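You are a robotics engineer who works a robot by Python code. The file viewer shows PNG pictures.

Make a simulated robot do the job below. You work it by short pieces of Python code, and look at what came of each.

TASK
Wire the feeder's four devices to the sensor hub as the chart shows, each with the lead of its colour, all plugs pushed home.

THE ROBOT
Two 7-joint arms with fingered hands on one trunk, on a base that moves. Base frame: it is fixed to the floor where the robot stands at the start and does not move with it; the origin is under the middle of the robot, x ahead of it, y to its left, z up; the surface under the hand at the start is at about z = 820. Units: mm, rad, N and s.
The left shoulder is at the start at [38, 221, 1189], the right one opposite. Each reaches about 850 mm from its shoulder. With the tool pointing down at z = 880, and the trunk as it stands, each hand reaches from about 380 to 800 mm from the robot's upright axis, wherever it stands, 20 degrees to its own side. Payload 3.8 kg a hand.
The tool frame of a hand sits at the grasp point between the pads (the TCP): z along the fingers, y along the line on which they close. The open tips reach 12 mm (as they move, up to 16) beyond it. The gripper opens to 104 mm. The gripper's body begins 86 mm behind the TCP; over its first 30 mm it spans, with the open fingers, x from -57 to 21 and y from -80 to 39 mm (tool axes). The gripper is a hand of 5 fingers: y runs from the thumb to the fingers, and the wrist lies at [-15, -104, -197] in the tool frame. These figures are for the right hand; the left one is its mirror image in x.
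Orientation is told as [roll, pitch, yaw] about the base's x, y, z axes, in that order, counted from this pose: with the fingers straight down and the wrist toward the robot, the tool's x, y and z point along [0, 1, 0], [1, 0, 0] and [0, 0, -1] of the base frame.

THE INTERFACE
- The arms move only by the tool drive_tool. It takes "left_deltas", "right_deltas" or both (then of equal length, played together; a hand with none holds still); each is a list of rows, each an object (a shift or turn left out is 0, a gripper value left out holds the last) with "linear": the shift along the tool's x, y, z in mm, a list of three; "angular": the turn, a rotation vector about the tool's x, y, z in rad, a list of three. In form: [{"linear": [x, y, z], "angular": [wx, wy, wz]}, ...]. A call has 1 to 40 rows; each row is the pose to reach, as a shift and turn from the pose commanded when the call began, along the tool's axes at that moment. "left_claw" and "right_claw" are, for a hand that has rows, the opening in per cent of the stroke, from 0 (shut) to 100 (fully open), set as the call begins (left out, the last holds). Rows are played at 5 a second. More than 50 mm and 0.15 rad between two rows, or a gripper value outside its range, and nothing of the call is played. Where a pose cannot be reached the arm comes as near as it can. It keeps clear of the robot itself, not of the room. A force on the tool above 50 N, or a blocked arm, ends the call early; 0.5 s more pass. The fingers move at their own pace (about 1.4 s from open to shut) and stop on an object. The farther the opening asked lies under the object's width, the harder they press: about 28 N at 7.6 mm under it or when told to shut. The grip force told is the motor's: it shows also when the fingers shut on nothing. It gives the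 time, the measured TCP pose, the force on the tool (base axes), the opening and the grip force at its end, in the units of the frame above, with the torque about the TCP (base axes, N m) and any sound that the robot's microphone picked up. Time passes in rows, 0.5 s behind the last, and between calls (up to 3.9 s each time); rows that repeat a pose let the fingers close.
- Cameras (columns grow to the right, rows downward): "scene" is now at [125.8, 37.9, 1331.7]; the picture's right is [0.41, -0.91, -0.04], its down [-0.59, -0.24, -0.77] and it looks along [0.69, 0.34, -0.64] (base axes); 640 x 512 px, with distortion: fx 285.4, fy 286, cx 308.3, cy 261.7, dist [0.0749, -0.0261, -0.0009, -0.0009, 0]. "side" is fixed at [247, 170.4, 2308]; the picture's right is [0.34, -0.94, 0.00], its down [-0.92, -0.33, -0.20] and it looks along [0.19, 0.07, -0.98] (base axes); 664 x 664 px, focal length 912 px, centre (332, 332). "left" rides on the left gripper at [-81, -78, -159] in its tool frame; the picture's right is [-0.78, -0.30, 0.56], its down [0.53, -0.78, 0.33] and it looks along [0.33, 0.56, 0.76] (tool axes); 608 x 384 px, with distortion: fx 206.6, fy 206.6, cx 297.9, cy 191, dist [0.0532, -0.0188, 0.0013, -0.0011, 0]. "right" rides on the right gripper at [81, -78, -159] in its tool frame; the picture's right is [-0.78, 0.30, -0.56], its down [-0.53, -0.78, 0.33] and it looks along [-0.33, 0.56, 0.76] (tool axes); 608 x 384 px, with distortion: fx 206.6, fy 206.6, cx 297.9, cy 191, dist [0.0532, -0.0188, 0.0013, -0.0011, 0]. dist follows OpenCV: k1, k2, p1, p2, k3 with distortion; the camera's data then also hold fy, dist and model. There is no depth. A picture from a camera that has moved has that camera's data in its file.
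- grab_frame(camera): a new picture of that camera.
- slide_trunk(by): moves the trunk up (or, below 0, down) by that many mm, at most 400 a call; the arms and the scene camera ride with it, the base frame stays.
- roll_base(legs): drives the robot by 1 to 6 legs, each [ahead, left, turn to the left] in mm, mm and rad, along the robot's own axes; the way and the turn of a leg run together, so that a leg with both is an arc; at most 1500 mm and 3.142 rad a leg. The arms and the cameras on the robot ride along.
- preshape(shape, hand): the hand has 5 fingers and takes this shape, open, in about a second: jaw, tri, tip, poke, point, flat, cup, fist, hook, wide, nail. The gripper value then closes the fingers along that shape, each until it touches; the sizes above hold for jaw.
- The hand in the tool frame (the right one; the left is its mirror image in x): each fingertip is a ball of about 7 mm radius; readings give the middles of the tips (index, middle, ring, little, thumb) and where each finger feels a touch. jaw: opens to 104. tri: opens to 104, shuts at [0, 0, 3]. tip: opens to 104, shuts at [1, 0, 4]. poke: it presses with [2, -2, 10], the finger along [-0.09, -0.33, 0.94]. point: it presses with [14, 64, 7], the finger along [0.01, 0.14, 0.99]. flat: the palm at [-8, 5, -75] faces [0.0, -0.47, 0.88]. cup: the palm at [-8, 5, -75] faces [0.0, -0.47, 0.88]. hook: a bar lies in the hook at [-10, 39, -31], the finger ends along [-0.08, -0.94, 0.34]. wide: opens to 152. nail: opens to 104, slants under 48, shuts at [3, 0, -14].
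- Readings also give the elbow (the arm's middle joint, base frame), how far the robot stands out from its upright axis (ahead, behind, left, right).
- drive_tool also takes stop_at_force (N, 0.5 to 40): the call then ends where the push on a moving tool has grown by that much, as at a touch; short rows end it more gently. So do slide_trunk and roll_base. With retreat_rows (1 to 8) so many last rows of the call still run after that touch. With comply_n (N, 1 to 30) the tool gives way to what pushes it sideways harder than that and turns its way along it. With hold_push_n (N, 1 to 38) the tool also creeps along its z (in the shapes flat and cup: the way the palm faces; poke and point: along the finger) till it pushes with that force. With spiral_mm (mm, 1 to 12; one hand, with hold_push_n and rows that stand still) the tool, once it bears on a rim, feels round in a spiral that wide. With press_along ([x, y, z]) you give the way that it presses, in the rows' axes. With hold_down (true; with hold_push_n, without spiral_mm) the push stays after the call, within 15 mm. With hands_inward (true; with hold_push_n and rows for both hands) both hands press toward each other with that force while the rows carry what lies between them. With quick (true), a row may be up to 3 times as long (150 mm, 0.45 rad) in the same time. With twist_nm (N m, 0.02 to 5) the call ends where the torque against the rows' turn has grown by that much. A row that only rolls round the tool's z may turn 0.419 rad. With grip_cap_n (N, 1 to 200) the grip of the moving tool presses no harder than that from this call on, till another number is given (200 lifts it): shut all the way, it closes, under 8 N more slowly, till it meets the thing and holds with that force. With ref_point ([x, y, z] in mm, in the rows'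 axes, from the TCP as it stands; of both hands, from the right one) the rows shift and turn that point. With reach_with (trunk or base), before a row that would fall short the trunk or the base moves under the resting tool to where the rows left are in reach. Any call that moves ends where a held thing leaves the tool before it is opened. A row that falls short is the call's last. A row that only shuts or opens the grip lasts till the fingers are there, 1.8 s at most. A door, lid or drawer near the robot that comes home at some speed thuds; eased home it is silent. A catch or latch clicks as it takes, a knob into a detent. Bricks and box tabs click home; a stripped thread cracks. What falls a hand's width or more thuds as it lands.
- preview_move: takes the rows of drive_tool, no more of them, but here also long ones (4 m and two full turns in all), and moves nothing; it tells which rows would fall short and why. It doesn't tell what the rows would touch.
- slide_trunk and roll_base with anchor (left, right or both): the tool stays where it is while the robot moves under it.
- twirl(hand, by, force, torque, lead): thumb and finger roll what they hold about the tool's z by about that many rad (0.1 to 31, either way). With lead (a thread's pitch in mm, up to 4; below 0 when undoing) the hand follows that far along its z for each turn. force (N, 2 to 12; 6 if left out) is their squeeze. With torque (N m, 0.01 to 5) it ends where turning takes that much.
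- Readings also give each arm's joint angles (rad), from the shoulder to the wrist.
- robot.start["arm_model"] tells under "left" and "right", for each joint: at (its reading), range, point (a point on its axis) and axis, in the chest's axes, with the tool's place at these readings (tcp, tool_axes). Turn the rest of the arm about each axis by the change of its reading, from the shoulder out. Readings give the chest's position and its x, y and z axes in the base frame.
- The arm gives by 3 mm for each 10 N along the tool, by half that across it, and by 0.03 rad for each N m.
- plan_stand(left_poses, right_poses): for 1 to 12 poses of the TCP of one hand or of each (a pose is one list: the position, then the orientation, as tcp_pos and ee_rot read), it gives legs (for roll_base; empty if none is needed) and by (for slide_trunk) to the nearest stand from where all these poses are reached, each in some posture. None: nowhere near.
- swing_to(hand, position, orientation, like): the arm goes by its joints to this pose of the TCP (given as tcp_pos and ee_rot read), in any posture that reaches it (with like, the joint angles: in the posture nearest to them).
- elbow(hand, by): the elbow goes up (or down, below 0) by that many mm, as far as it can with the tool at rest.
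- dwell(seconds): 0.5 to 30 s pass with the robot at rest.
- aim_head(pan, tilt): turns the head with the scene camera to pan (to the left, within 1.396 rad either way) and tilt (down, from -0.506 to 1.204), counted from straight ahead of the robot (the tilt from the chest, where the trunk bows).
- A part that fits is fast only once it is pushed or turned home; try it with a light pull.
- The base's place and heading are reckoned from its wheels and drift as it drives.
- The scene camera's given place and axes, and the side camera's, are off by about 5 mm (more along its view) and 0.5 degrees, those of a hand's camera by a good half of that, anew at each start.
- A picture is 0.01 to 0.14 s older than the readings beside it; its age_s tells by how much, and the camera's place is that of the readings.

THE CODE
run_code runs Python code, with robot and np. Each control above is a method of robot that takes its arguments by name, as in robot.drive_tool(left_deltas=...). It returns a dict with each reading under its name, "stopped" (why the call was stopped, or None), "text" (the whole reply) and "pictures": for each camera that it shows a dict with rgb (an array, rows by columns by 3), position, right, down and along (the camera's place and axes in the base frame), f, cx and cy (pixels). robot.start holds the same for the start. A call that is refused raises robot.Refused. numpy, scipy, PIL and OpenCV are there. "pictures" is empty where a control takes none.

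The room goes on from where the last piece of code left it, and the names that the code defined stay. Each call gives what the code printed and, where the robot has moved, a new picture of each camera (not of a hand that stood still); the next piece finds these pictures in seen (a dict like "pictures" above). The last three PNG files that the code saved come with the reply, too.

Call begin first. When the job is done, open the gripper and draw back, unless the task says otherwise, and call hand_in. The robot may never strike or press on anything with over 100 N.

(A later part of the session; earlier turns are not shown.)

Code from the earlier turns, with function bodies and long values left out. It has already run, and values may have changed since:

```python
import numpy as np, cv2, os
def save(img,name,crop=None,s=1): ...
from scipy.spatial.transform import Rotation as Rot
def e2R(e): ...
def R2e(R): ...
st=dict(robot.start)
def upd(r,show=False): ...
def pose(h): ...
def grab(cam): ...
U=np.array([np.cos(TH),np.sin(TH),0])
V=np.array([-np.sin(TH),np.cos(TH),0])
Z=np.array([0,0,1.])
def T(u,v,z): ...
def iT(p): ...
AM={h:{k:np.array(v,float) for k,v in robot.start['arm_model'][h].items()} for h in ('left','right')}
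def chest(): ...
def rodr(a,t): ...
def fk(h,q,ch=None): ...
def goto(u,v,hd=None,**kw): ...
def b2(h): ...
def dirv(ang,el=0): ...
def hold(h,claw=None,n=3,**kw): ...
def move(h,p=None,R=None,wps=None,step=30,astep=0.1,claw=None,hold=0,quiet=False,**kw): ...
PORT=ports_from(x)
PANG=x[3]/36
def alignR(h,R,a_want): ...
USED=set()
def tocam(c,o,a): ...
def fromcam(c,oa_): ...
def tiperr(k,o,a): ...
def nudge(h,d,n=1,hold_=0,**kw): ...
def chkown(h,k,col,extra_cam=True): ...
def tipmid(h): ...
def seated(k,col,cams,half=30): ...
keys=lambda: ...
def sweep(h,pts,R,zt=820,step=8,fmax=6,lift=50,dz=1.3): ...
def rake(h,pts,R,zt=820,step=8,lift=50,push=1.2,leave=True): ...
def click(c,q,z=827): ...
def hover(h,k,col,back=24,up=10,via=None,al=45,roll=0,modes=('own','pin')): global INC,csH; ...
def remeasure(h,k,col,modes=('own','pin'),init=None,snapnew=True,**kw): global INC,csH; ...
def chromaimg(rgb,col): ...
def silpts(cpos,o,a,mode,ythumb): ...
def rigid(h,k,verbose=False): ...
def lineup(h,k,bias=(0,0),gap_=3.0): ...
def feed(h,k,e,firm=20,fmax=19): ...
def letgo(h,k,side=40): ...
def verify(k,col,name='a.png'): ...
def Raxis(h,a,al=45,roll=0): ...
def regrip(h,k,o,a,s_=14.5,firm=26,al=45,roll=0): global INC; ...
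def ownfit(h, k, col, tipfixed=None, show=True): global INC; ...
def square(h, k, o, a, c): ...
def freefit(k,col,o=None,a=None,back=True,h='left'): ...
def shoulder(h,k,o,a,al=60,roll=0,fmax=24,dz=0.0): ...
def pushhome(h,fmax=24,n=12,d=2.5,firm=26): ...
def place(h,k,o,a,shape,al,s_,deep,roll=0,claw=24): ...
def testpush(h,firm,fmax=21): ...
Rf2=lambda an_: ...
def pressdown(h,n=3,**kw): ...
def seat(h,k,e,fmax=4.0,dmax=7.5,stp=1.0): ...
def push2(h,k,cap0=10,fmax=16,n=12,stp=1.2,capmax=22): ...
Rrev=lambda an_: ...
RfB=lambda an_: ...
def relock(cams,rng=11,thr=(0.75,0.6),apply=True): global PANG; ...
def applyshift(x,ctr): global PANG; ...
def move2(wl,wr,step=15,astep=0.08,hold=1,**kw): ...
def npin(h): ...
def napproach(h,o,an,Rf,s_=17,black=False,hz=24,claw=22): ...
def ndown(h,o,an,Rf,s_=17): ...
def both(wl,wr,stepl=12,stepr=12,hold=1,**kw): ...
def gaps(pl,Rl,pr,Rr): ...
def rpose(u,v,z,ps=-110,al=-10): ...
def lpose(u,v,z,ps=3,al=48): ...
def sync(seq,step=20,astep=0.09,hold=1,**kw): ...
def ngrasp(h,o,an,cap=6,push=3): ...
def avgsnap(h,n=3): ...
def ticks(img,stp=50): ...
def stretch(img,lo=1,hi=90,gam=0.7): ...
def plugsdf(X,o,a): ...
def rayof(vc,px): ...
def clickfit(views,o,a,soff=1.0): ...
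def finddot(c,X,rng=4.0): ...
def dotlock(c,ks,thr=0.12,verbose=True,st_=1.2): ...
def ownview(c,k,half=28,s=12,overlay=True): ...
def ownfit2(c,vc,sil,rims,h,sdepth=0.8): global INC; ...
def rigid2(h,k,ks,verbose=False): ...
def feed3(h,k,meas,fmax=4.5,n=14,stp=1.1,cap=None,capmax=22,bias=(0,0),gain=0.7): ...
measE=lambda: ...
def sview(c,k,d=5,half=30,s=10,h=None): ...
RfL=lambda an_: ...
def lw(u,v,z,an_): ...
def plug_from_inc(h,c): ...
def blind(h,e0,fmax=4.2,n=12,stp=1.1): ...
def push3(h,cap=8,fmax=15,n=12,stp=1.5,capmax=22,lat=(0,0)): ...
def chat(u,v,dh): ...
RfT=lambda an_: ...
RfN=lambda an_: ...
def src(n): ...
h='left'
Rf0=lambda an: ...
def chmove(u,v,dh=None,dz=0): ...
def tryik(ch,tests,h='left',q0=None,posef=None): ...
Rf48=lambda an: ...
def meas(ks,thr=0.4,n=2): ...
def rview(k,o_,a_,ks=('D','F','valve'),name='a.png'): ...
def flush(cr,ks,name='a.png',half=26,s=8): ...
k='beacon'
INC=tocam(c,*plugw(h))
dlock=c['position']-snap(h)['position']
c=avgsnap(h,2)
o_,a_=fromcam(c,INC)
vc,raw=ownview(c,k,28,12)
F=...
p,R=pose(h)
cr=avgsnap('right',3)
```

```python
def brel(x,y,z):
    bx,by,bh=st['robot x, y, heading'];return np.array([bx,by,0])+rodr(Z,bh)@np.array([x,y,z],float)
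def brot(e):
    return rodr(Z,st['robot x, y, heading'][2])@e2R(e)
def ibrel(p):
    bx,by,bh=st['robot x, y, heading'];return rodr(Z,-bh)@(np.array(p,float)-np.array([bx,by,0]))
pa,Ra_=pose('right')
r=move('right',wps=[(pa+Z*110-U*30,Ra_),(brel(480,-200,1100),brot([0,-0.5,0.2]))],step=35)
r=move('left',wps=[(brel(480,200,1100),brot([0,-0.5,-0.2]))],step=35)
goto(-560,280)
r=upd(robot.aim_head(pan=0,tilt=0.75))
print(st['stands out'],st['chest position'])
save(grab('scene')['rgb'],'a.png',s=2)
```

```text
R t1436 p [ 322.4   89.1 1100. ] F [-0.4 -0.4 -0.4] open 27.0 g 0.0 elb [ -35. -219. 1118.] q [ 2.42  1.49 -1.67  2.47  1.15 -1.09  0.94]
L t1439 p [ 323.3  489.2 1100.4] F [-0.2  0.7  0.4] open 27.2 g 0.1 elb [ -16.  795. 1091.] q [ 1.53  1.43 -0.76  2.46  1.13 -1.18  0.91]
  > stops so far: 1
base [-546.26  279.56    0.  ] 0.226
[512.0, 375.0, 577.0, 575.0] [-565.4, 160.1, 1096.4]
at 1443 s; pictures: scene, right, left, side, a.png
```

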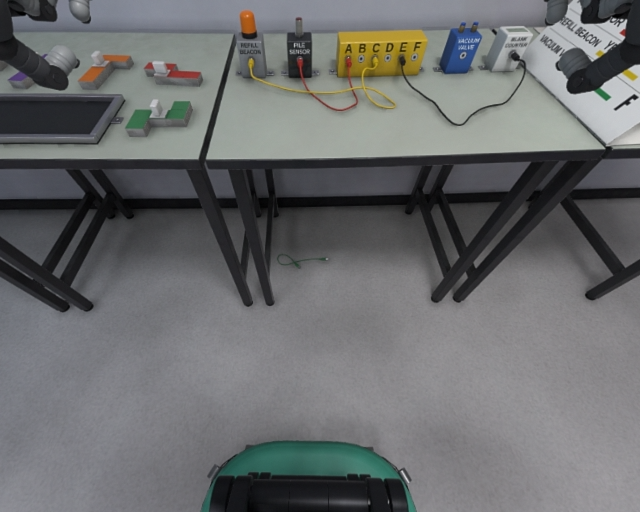

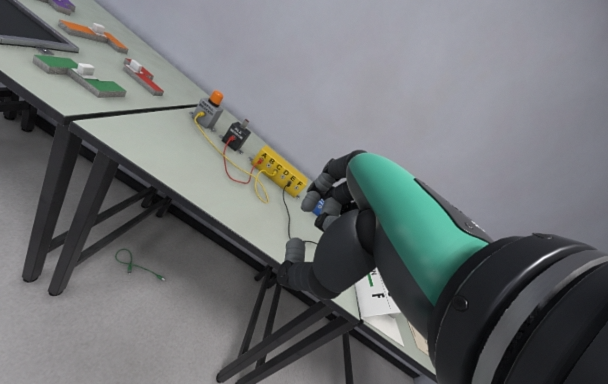

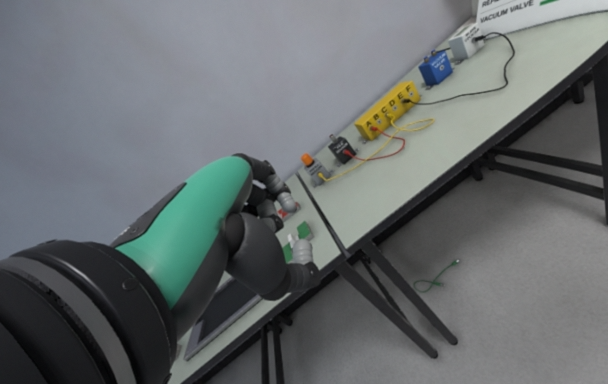

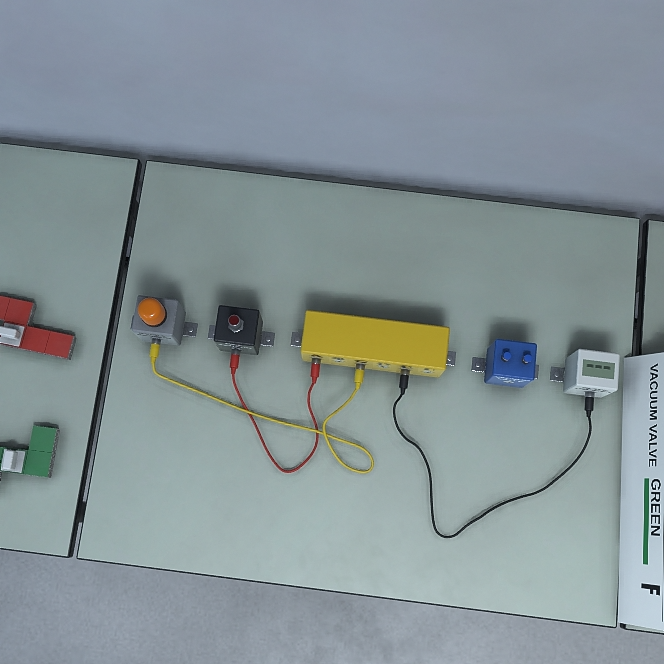

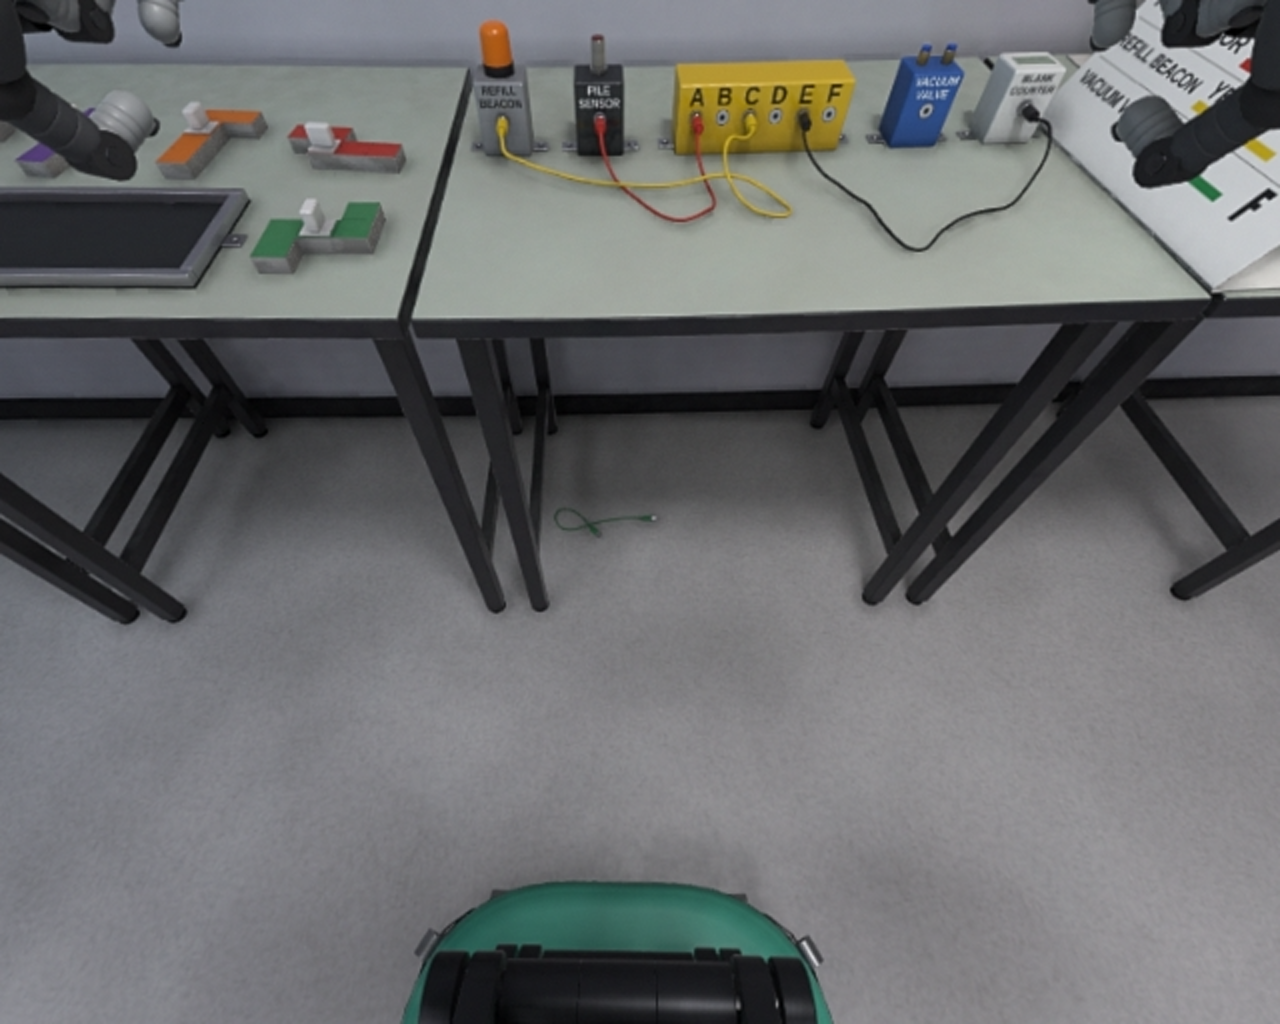

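```python
r=upd(robot.slide_trunk(by=-175));print(r['text'])
ims=[]
for pan in (1.2,0.6,-0.6,-1.2):
    upd(robot.aim_head(pan=pan,tilt=0.15));ims.append(grab('scene')['rgb'])
save(np.vstack([np.hstack(ims[:2]),np.hstack(ims[2:])]),'a.png')
upd(robot.aim_head(pan=0,tilt=0.5))
for hh in ('left','right'): print(hh,AM[hh]['point'].round(),AM[hh]['axis'].round(2),AM[hh]['range'].round(2),AM[hh]['at'].round(2))
```

```text
clock: 1445.5
left_tcp_pos: [-125.0, 464.8, 808.0]
left_ee_rot: [-0.049, -0.273, 0.043]
left_wrist_force: [-0.3, 0.0, 0.2]
left_moment: [0.04, -0.05, -0.01]
left_opening: 27.2
left_gripper_force: 0.1
left_shape: nail
left_fingertips: [[-2.1, 21.0, -13.8], [9.1, -3.2, -46.6], [25.3, -7.4, -55.1], [36.3, -7.9, -62.3], [-2.2, -21.4, -14.5]]
left_joint angles: [1.295, 1.403, -0.346, 2.51, 1.182, -1.276, 0.885]
left_elbow: [-502.0, 695.3, 849.7]
right_tcp_pos: [-34.6, 72.8, 795.5]
right_ee_rot: [0.045, -0.257, 0.407]
right_wrist_force: [-1.2, -0.8, -0.4]
right_moment: [-0.02, 0.01, 0.03]
right_opening: 27.0
right_gripper_force: 0.1
right_shape: nail
right_fingertips: [[2.7, 20.8, -12.8], [-8.3, -4.0, -48.0], [-25.3, -6.9, -55.7], [-36.5, -7.5, -61.7], [2.7, -22.1, -15.3]]
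right_joint angles: [2.023, 1.513, -1.133, 2.51, 1.197, -1.152, 0.929]
right_elbow: [-290.0, -302.6, 884.5]
right hand out of reach, approached as far as the arm can: row 1
trunk travel left (down, up): [0.0, 456.0]
robot x, y, heading: [-594.7, 150.9, 0.226]
stands out: [580.0, 375.0, 579.0, 578.0]
chest position: [-482.0, 177.9, 892.7]
chest axes: [[0.8398, 0.1921, -0.5078], [-0.223, 0.9748, 0.0], [0.495, 0.1133, 0.8615]]
head pan, tilt: [0.002, 0.749]
stops so far: 1
the left hand was carried 53.0 mm aside
the right hand was carried 56.0 mm aside
left [[ 40. 152.   0.]
 [ 40. 221.   0.]
 [ 81. 290. -34.]
 [202. 445. -99.]
 [287. 407. -42.]
 [421. 286.  89.]
 [458. 286.  49.]] [[ 0.   -1.    0.  ]
 [ 0.64  0.    0.77]
 [-0.47 -0.79  0.39]
 [ 0.28 -0.55 -0.79]
 [-0.6   0.54 -0.59]
 [-0.4  -0.84 -0.37]
 [-0.68 -0.    0.74]] [[-1.15  2.97]
 [-0.4   2.57]
 [-2.57  2.57]
 [ 0.03  2.51]
 [-2.86  2.86]
 [-2.01  2.01]
 [-3.    3.  ]] [ 0.88  0.92 -0.45  1.95  0.88 -1.6   0.57]
right [[  40. -152.    0.]
 [  40. -221.    0.]
 [  90. -290.  -21.]
 [ 230. -436.  -61.]
 [ 291. -358.  -16.]
 [ 363. -170.   80.]
 [ 400. -170.   39.]] [[ 0.   -1.    0.  ]
 [-0.4   0.   -0.92]
 [ 0.57 -0.78 -0.25]
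 [-0.16 -0.4   0.9 ]
 [ 0.32  0.84  0.43]
 [-0.62  0.53 -0.57]
 [ 0.68  0.   -0.74]] [[-1.15  2.97]
 [-0.4   2.57]
 [-2.57  2.57]
 [ 0.03  2.51]
 [-2.86  2.86]
 [-2.01  2.01]
 [-3.    3.  ]] [ 1.16  0.9  -0.87  2.19 -2.25  1.67 -2.13]
at 1454 s; pictures: scene, right, left, side, a.png
```

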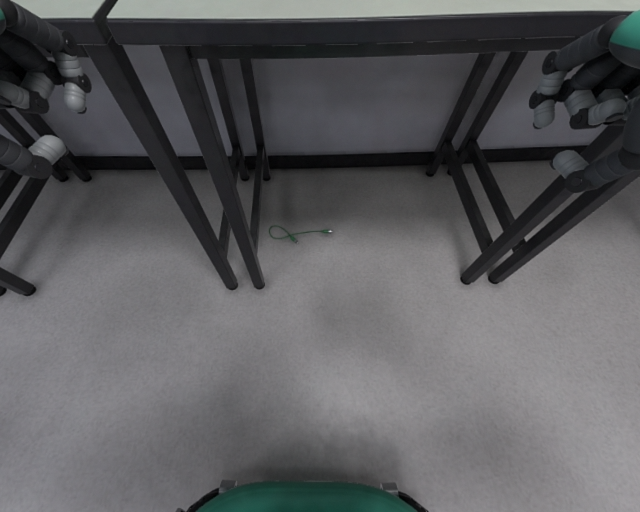

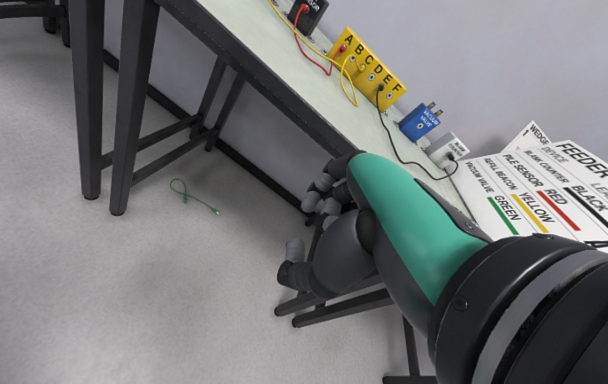

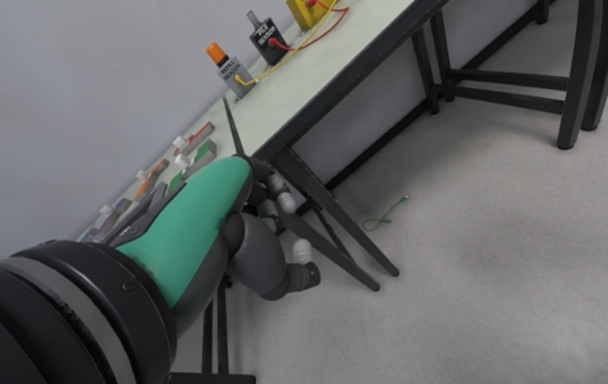

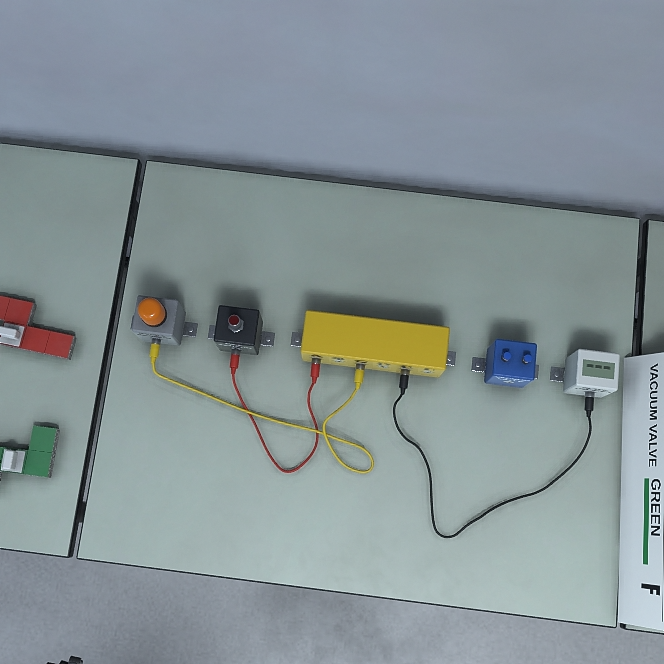

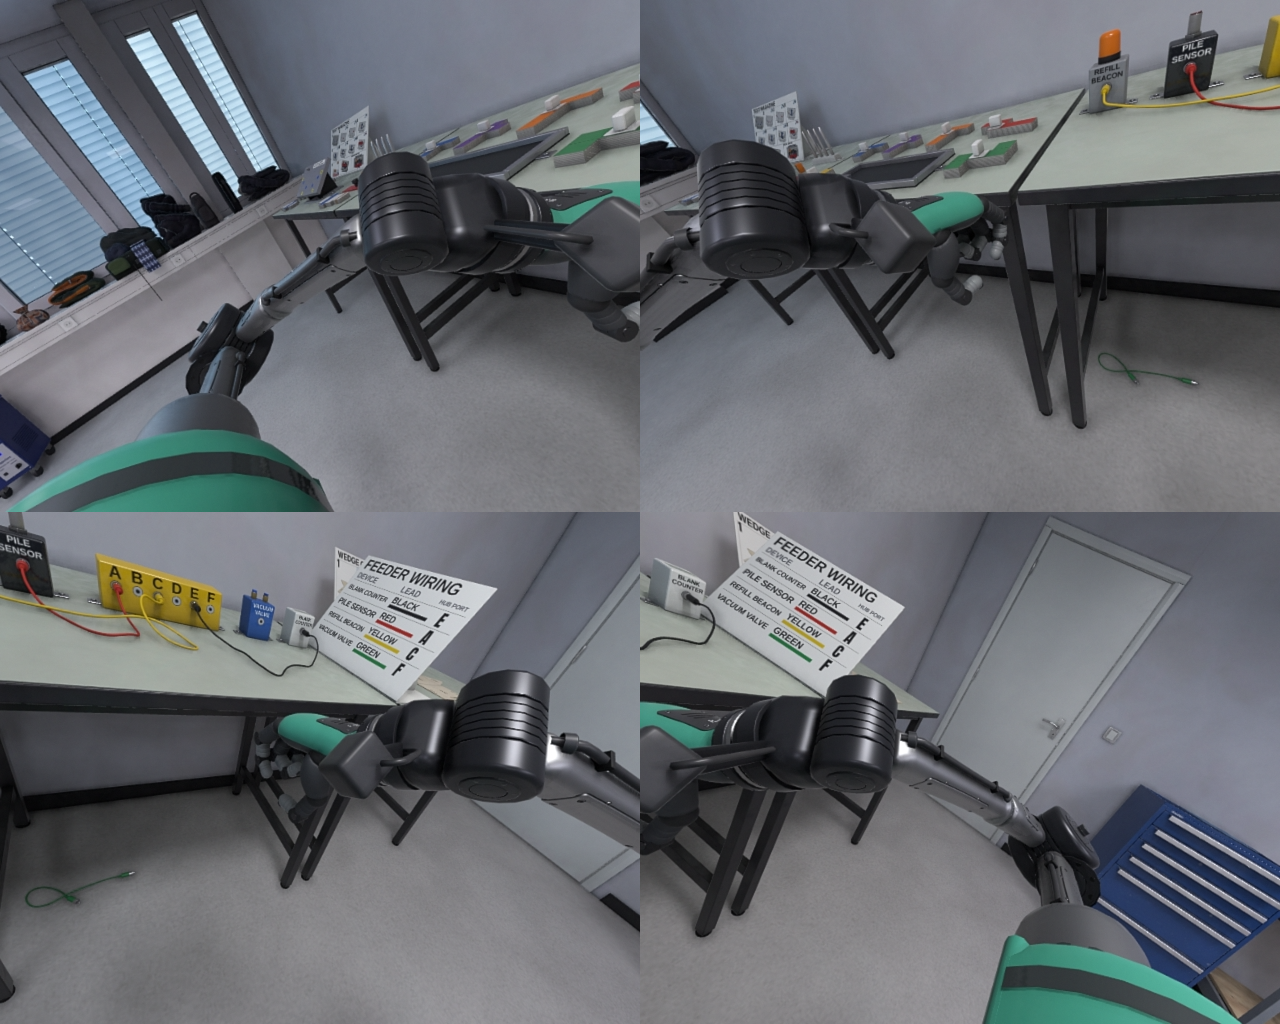

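```python
from scipy.optimize import minimize
chL=chest();print(ibrel(chL[0]))
m=AM['left'];lo,hi=m['range'].T
def lowest(hh,ptool,y=None,x=None,ch=None):
    m=AM[hh];lo,hi=m['range'].T;best=None;rng=np.random.default_rng(0)
    for i in range(12):
        q0=np.array([0.5,0.1,0,0.3,0,0,0])+rng.normal(0,0.7,7)*[0.5,0.3,1,0.2,1,0.5,1];q0=np.clip(q0,lo+.02,hi-.02)
        def f(q):
            p,R,_=fk(hh,q,ch);b=ibrel(p+R@ptool);e=b[2]
            if y is not None:e+=0.05*(b[1]-y)**2
            if x is not None:e+=0.05*(b[0]-x)**2
            return e
        s=minimize(f,q0,bounds=list(zip(lo,hi)),method='L-BFGS-B')
        if best is None or s.fun<best.fun:best=s
    p,R,pts=fk(hh,best.x,ch);return best.x,ibrel(p+R@ptool),ibrel(pts[3]),R
for nm,pt in [('tcp',[0,0,0]),('shut tip',[-6,7,4]),('open index',[-6,59,3])]:
    for y in (None,330,400):
        q,b,el,R=lowest('left',np.array(pt,float),y);print(nm,y,b.round(),q.round(2),el.round())
upd(robot.aim_head(pan=0,tilt=1.0));cs=grab('scene');print(ibrel(cs['position']))
save(cs['rgb'],'a.png',s=2)
```

```text
[116.65   0.37 892.7 ]
tcp None [151. 221.  26.] [ 0.48 -0.09  1.    0.19  0.48  0.09 -0.65] [151. 221. 579.]
tcp 330 [151. 329.  33.] [ 0.45  0.07  0.66  0.19  0.33  0.08 -0.57] [151. 259. 582.]
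tcp 400 [151. 398.  45.] [ 0.45  0.15  0.62  0.19  0.24  0.08 -0.53] [151. 283. 586.]
shut tip None [151. 221.  19.] [ 0.48 -0.09  1.03  0.19  0.4   0.08 -0.79] [151. 221. 579.]
shut tip 330 [151. 329.  26.] [ 0.45  0.07  0.54  0.19  0.39  0.08 -0.79] [151. 258. 582.]
shut tip 400 [151. 398.  37.] [ 0.46  0.14  0.77  0.19  0.44  0.08 -0.81] [151. 282. 586.]
open index None [151. 221.  -9.] [ 0.48 -0.09  1.01  0.19  0.37 -0.   -2.38] [151. 221. 579.]
open index 330 [151. 329.  -3.] [ 0.48  0.03  1.05  0.19  0.36 -0.   -2.38] [151. 257. 581.]
open index 400 [151. 398.   8.] [ 0.43  0.18  0.27  0.19  0.2  -0.   -2.22] [151. 280. 585.]
[264.42   0.87 942.3 ]
at 1455 s; pictures: scene, side, a.png
```

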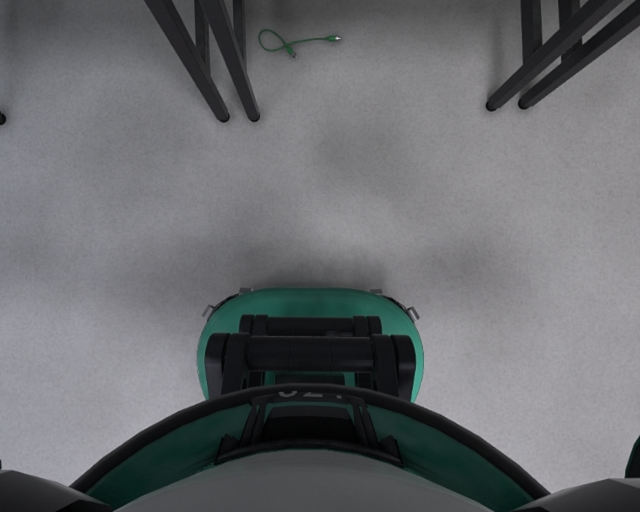

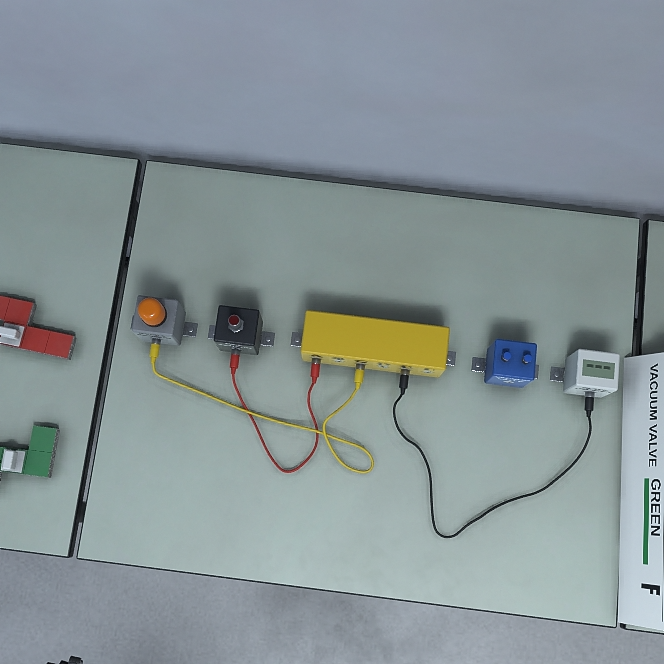

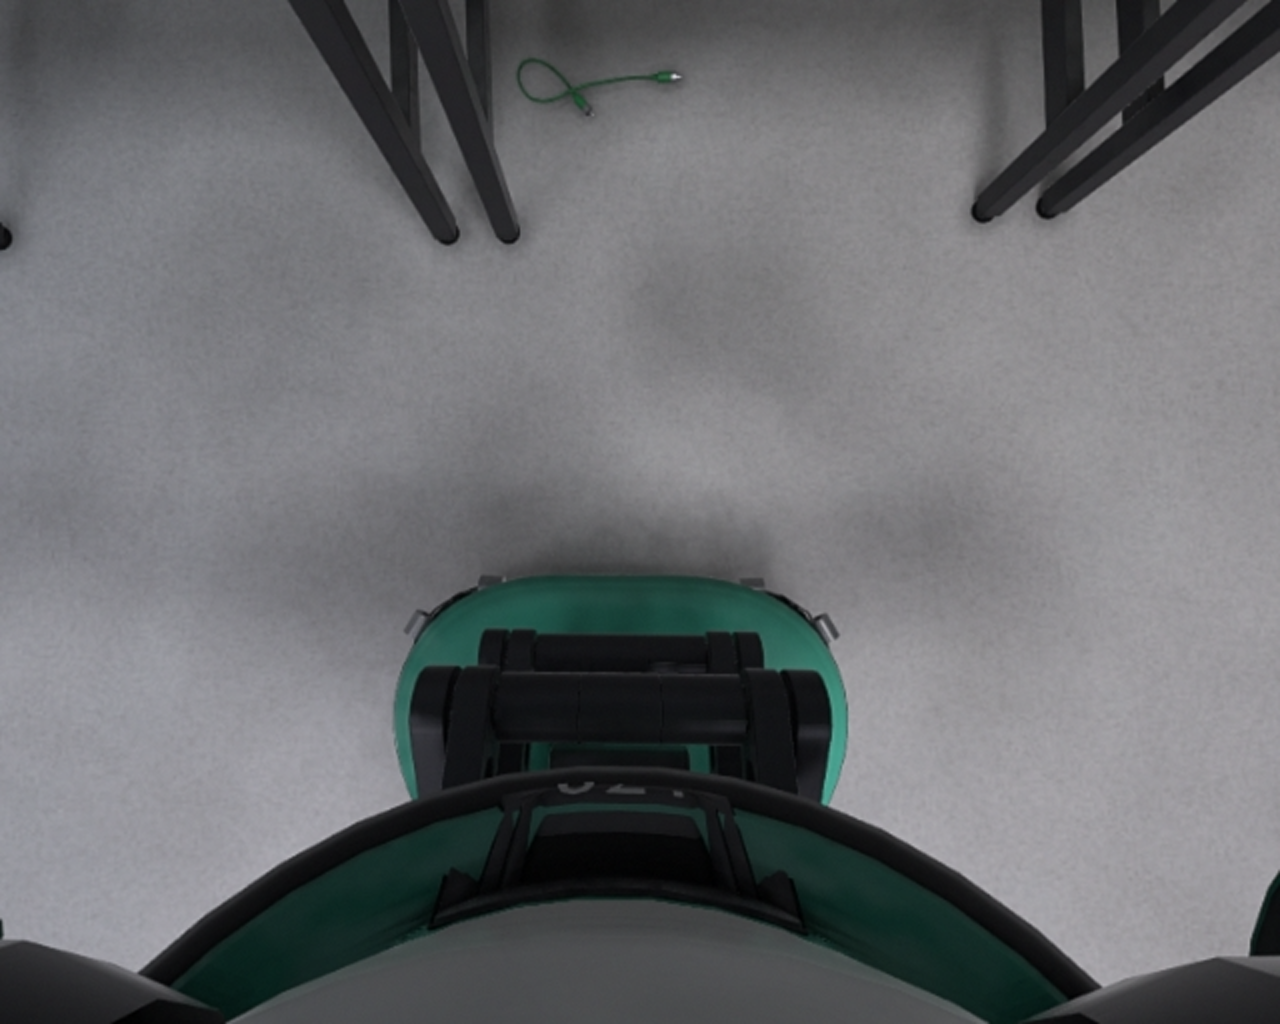

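```python
def prev(hh,p,R):
    pa,Ra_=pose(hh)
    row=dict(linear=(Ra_.T@(p-pa)).tolist(),angular=Rot.from_matrix(Ra_.T@R).as_rotvec().tolist())
    return robot.preview_move(**{hh+'_deltas':[row]})['text']
for q in ([0.45,0.15,0.6,0.19,0.0,0.0,-0.0],[0.3,0.2,0.0,0.5,0.0,0.0,0.0],[0.2,0.25,0.0,0.8,0.0,0.0,0.0],[0.1,0.25,0.0,1.1,0.0,0.0,0.0]):
    p,R,pts=fk('left',np.array(q));print(q,ibrel(p).round(),ibrel(pts[5]).round(),(rodr(Z,-st['robot x, y, heading'][2])@R).round(2).tolist())
    print('   ',prev('left',p,R)[:330])
    try: print('   ',robot.plan_stand(left_poses=[[*map(float,p),*map(float,R2e(R))]])['text'][:200])
    except Exception as e: print(e)
```

```text
[0.45, 0.15, 0.6, 0.19, 0.0, 0.0, -0.0] [148. 374.  41.] [152. 349. 263.] [[-0.55, 0.71, -0.44], [0.82, 0.57, -0.11], [0.17, -0.42, -0.89]]
    left hand would fall short: row 1 (row 1: joint 4 at its end (1 is at the shoulder); short by 870.0 mm and 1.1 rad; another posture of the arm reaches the last pose; with reach_with the robot looks for a place from which the rows are in reach)
left fingertips at the last pose, as now bent (base frame): [[-515.0, 568.0, 44.0], [-
    legs: None
by: None
[0.3, 0.2, 0.0, 0.5, 0.0, 0.0, 0.0] [198. 366.  48.] [173. 339. 269.] [[0.05, 0.93, -0.37], [0.98, 0.03, 0.2], [0.19, -0.37, -0.91]]
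    left hand would fall short: row 1 (row 1: joint 4 at its end (1 is at the shoulder); short by 841.0 mm and 0.716 rad; another posture of the arm reaches the last pose; with reach_with the robot looks for a place from which the rows are in reach)
left fingertips at the last pose, as now bent (base frame): [[-459.0, 556.0, 53.0], 
    legs: None
by: None
[0.2, 0.25, 0.0, 0.8, 0.0, 0.0, 0.0] [279. 385.  86.] [211. 355. 297.] [[0.08, 0.98, -0.17], [0.97, -0.04, 0.24], [0.23, -0.18, -0.95]]
    left hand would fall short: row 1 (row 1: joint 4 at its end (1 is at the shoulder); short by 782.0 mm and 0.559 rad; another posture of the arm reaches the last pose; with reach_with the robot looks for a place from which the rows are in reach)
left fingertips at the last pose, as now bent (base frame): [[-385.0, 590.0, 95.0], 
    legs: [[0.0, 75.0, 0.0]]
by: 0.0
[0.1, 0.25, 0.0, 1.1, 0.0, 0.0, 0.0] [350. 355. 138.] [241. 337. 332.] [[0.11, 0.99, 0.03], [0.97, -0.11, 0.22], [0.22, 0.01, -0.97]]
    left hand would fall short: row 1 (row 1: joint 4 at its end (1 is at the shoulder); short by 706.0 mm and 0.384 rad; another posture of the arm reaches the last pose; with reach_with the robot looks for a place from which the rows are in reach)
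left fingertips at the last pose, as now bent (base frame): [[-311.0, 574.0, 151.0],
    legs: [[75.0, 75.0, 0.0]]
by: 0.0
at 1455 s; pictures: scene, side
```

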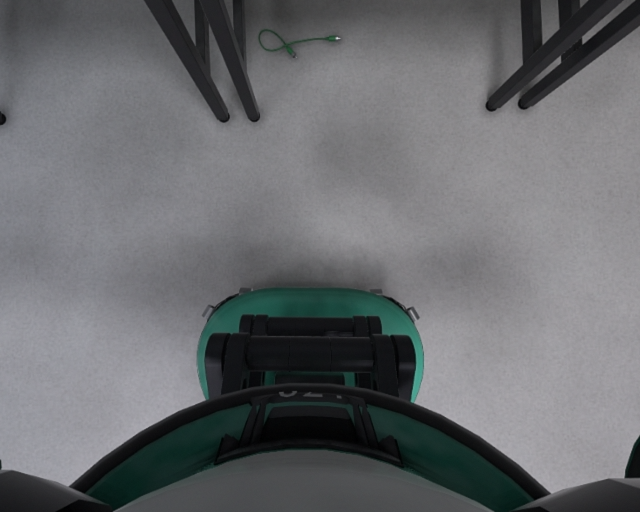

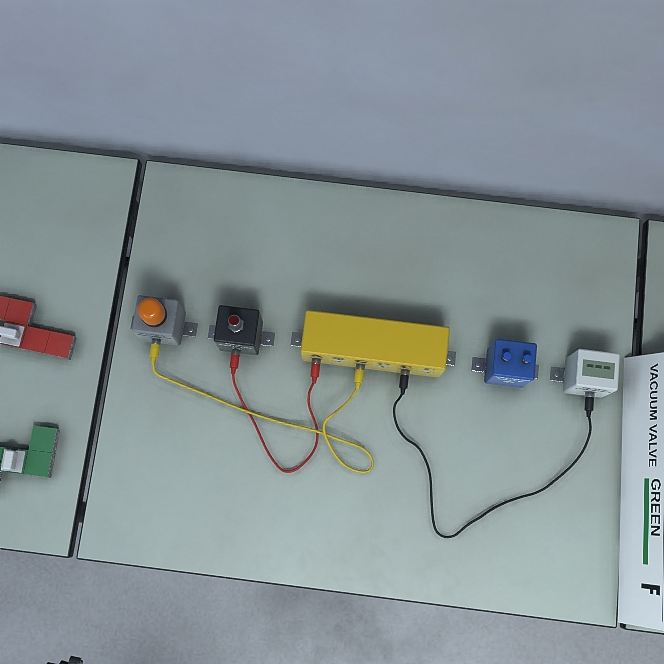

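```python
r=move('left',brel(430,330,700),brot([0,-0.2,-0.1]),step=35)
r=move('right',brel(430,-330,700),brot([0,-0.2,0.1]),step=35)
r=upd(robot.slide_trunk(by=400));print(st['chest position'],st['trunk travel left (down, up)']);b2('left');b2('right')
r=move('left',brel(330,330,900),brot([0,-0.1,-0.1]),step=35)
r=move('right',brel(330,-330,900),brot([0,-0.1,0.1]),step=35)
ims=[]
for pan,tilt in ((0.9,0.35),(-0.8,0.35)):
    upd(robot.aim_head(pan=pan,tilt=tilt));ims.append(grab('scene'))
save(ims[0]['rgb'],'a.png',s=2);save(ims[1]['rgb'],'b.png',s=2);print(st['stands out'])
```

```text
! left hand out of reach, approached as far as the arm can: row 1 (row 1: joint 4 at its end (1 is at the shoulder); short by 31.0 mm and 0.017 rad)
L t1456 p [-19.1 480.9 804.7] F [-1.   1.   0.7] open 27.2 g 0.0 elb [-343.  790.  853.] q [ 1.28  1.43 -0.34  2.51  1.19 -1.25  0.89]
  ! right hand out of reach, approached as far as the arm can: row 1 (row 1: joint 4 at its end (1 is at the shoulder); short by 28.0 mm and 0.017 rad)
R t1456 p [-17.7  74.  791.8] F [-0.   0.4  0.1] open 27.0 g 0.1 elb [-353. -228.  882.] q [ 2.02  1.52 -1.13  2.51  1.21 -1.15  0.92]
[-620.8, 144.9, 1331.1] [-400.0, 56.0]
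L t1462 p [ -17.7  481.8 1203.3] F [0.2 0.1 0.2] open 27.2 g 0.1 elb [-390.  728. 1222.] q [ 0.81  0.95 -0.56  2.05  0.84 -1.26  0.6 ]
R t1462 p [ -17.2   77.  1191.1] F [-0.2 -0.2  0.1] open 27.0 g 0.2 elb [-398. -190. 1269.] q [ 1.04  1.11 -0.89  2.05  0.92 -1.11  0.72]
L t1465 p [-216.   613.2  902.3] F [-0.7  0.4  0.8] open 27.2 g 0.1 elb [-514.  794. 1316.] q [-0.09  1.61 -0.8   2.18 -0.15 -0.53  1.64]
R t1468 p [-217.7  -51.6  899.8] F [ 0.2 -0.1 -0.6] open 27.0 g 0.1 elb [-517. -233. 1313.] q [ 0.37  1.6  -1.26  2.17 -0.14 -0.51  1.62]
[389.0, 375.0, 580.0, 580.0]
at 1472 s; pictures: scene, right, left, side, a.png, b.png
```

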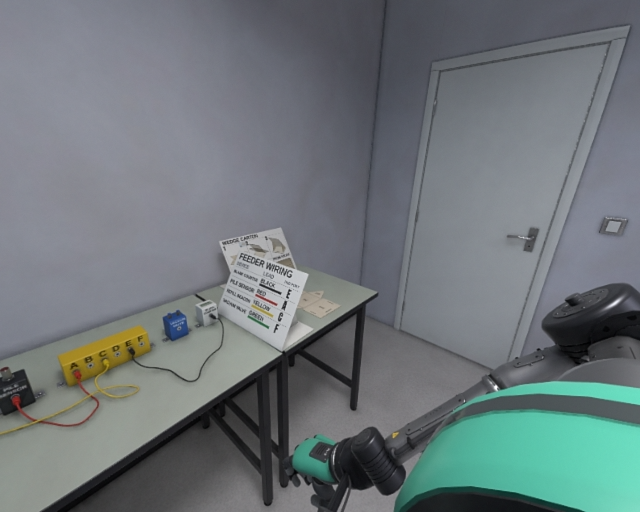

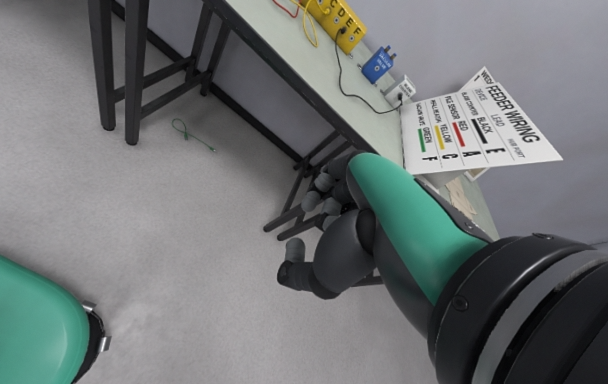

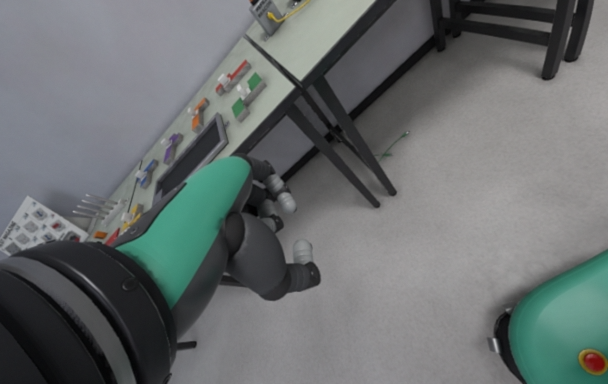

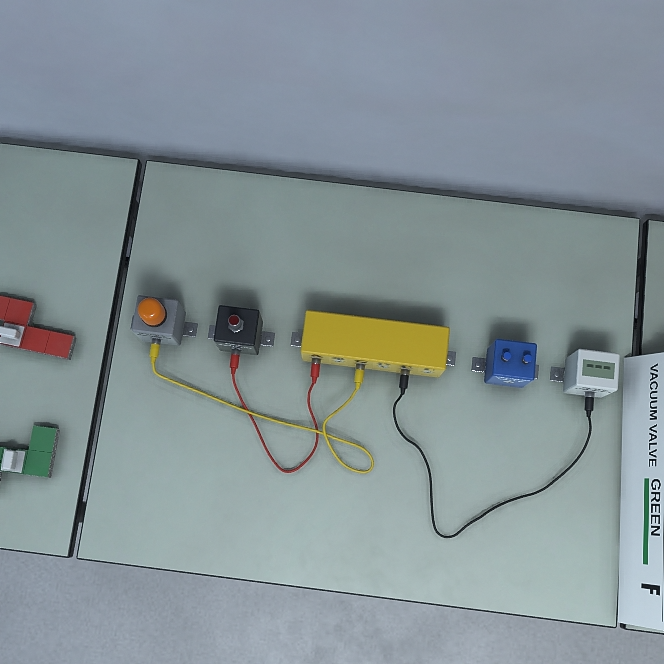

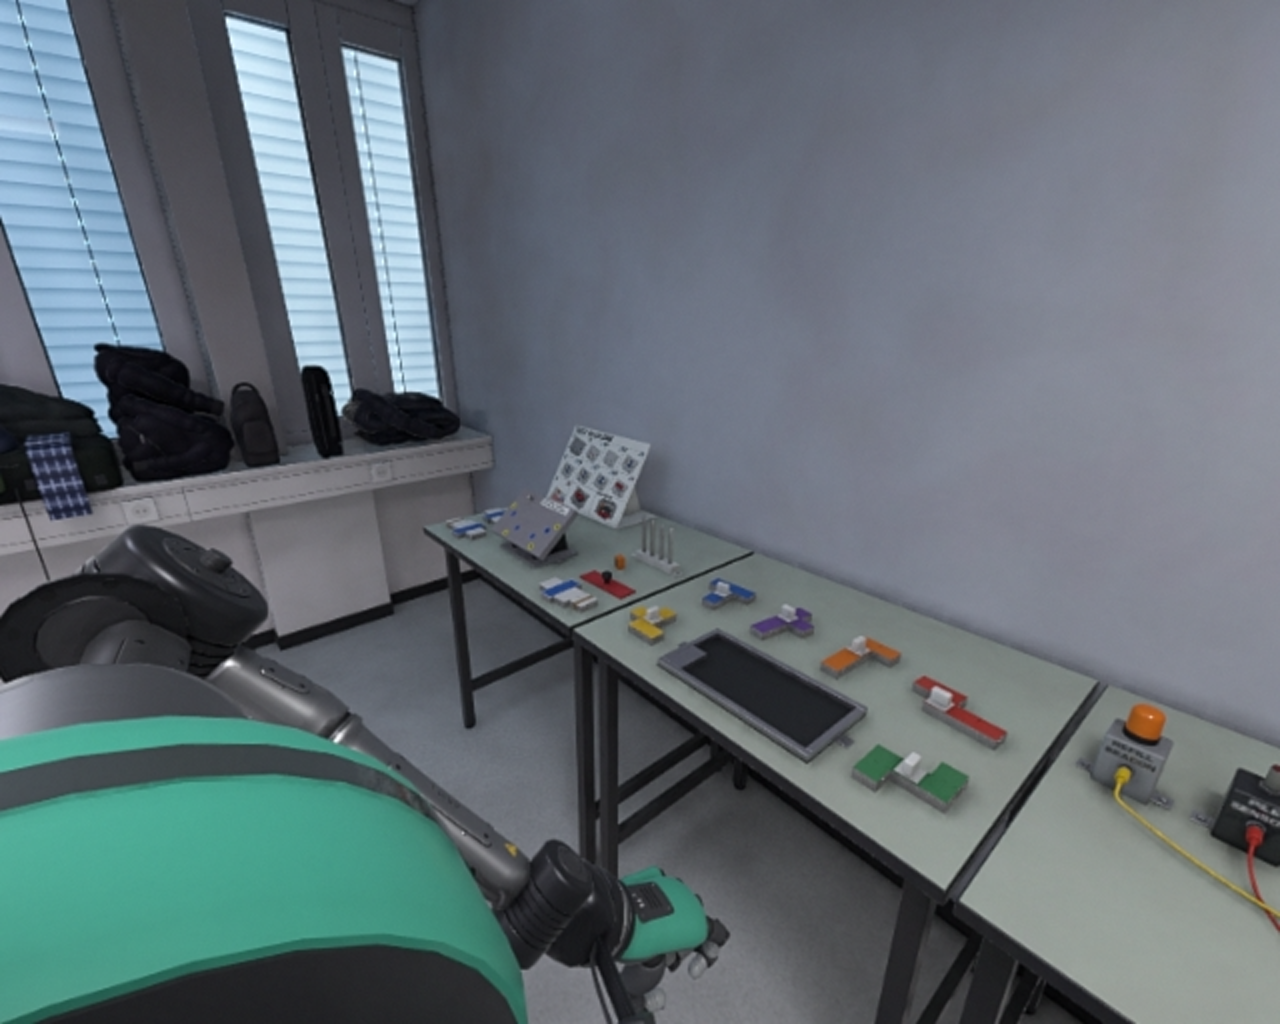

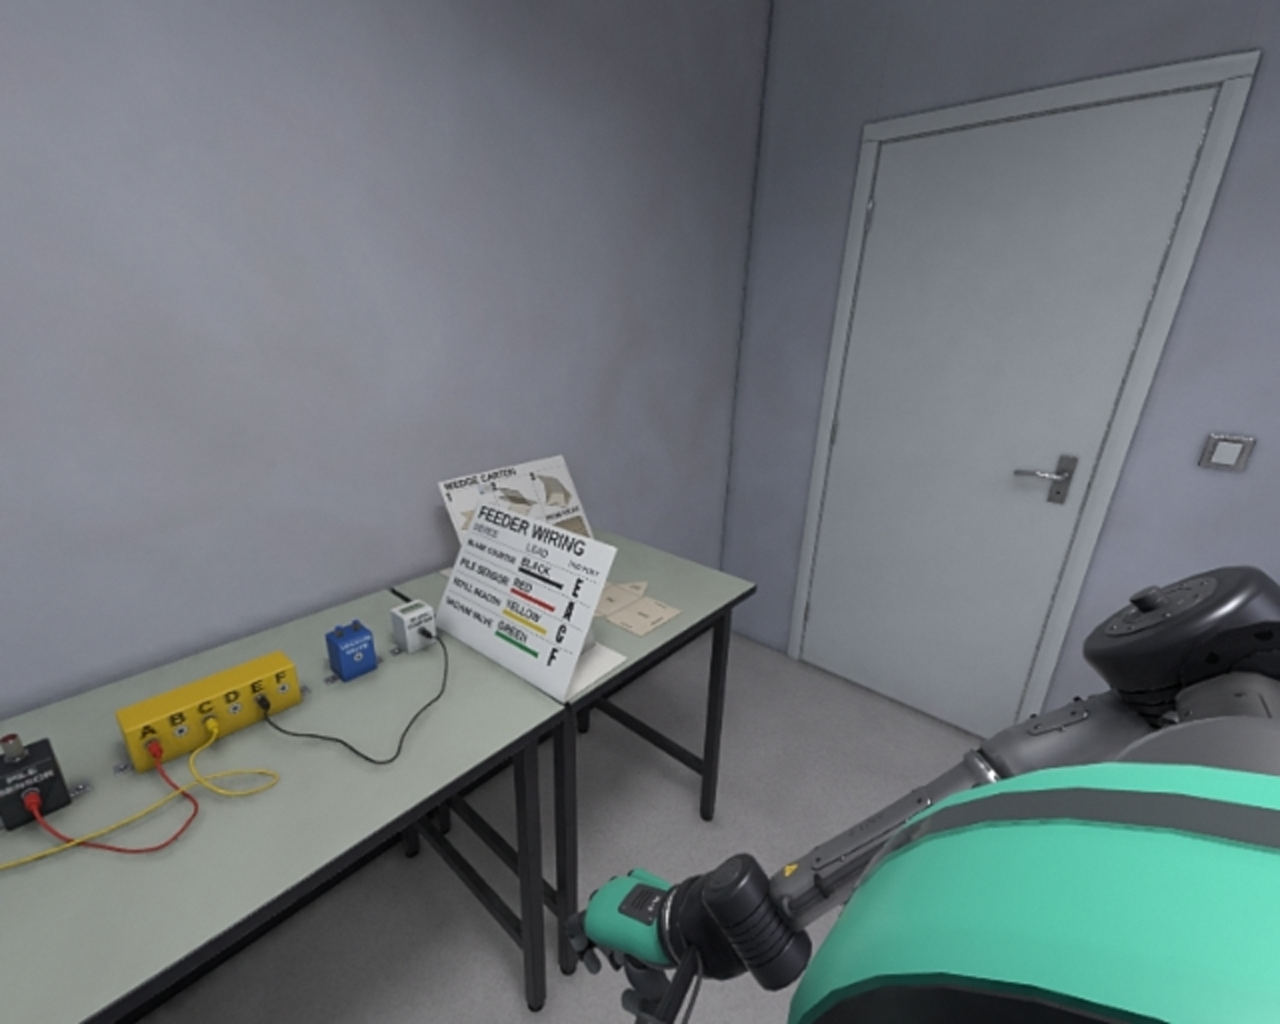

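```python
upd(robot.aim_head(pan=1.3,tilt=0.7));a=grab('scene')['rgb']
goto(-400,1500)
upd(robot.aim_head(pan=0.25,tilt=0.55));cA=grab('scene')
upd(robot.aim_head(pan=-0.5,tilt=0.55));cB=grab('scene')
save(a,'c.png');save(cA['rgb'],'a.png',s=2.2);save(cB['rgb'],'b.png',s=2)
```

```text
> stops so far: 1
base [-401.4  1477.38    0.  ] 0.228
at 1484 s; pictures: scene, right, left, side, c.png, a.png, b.png
```

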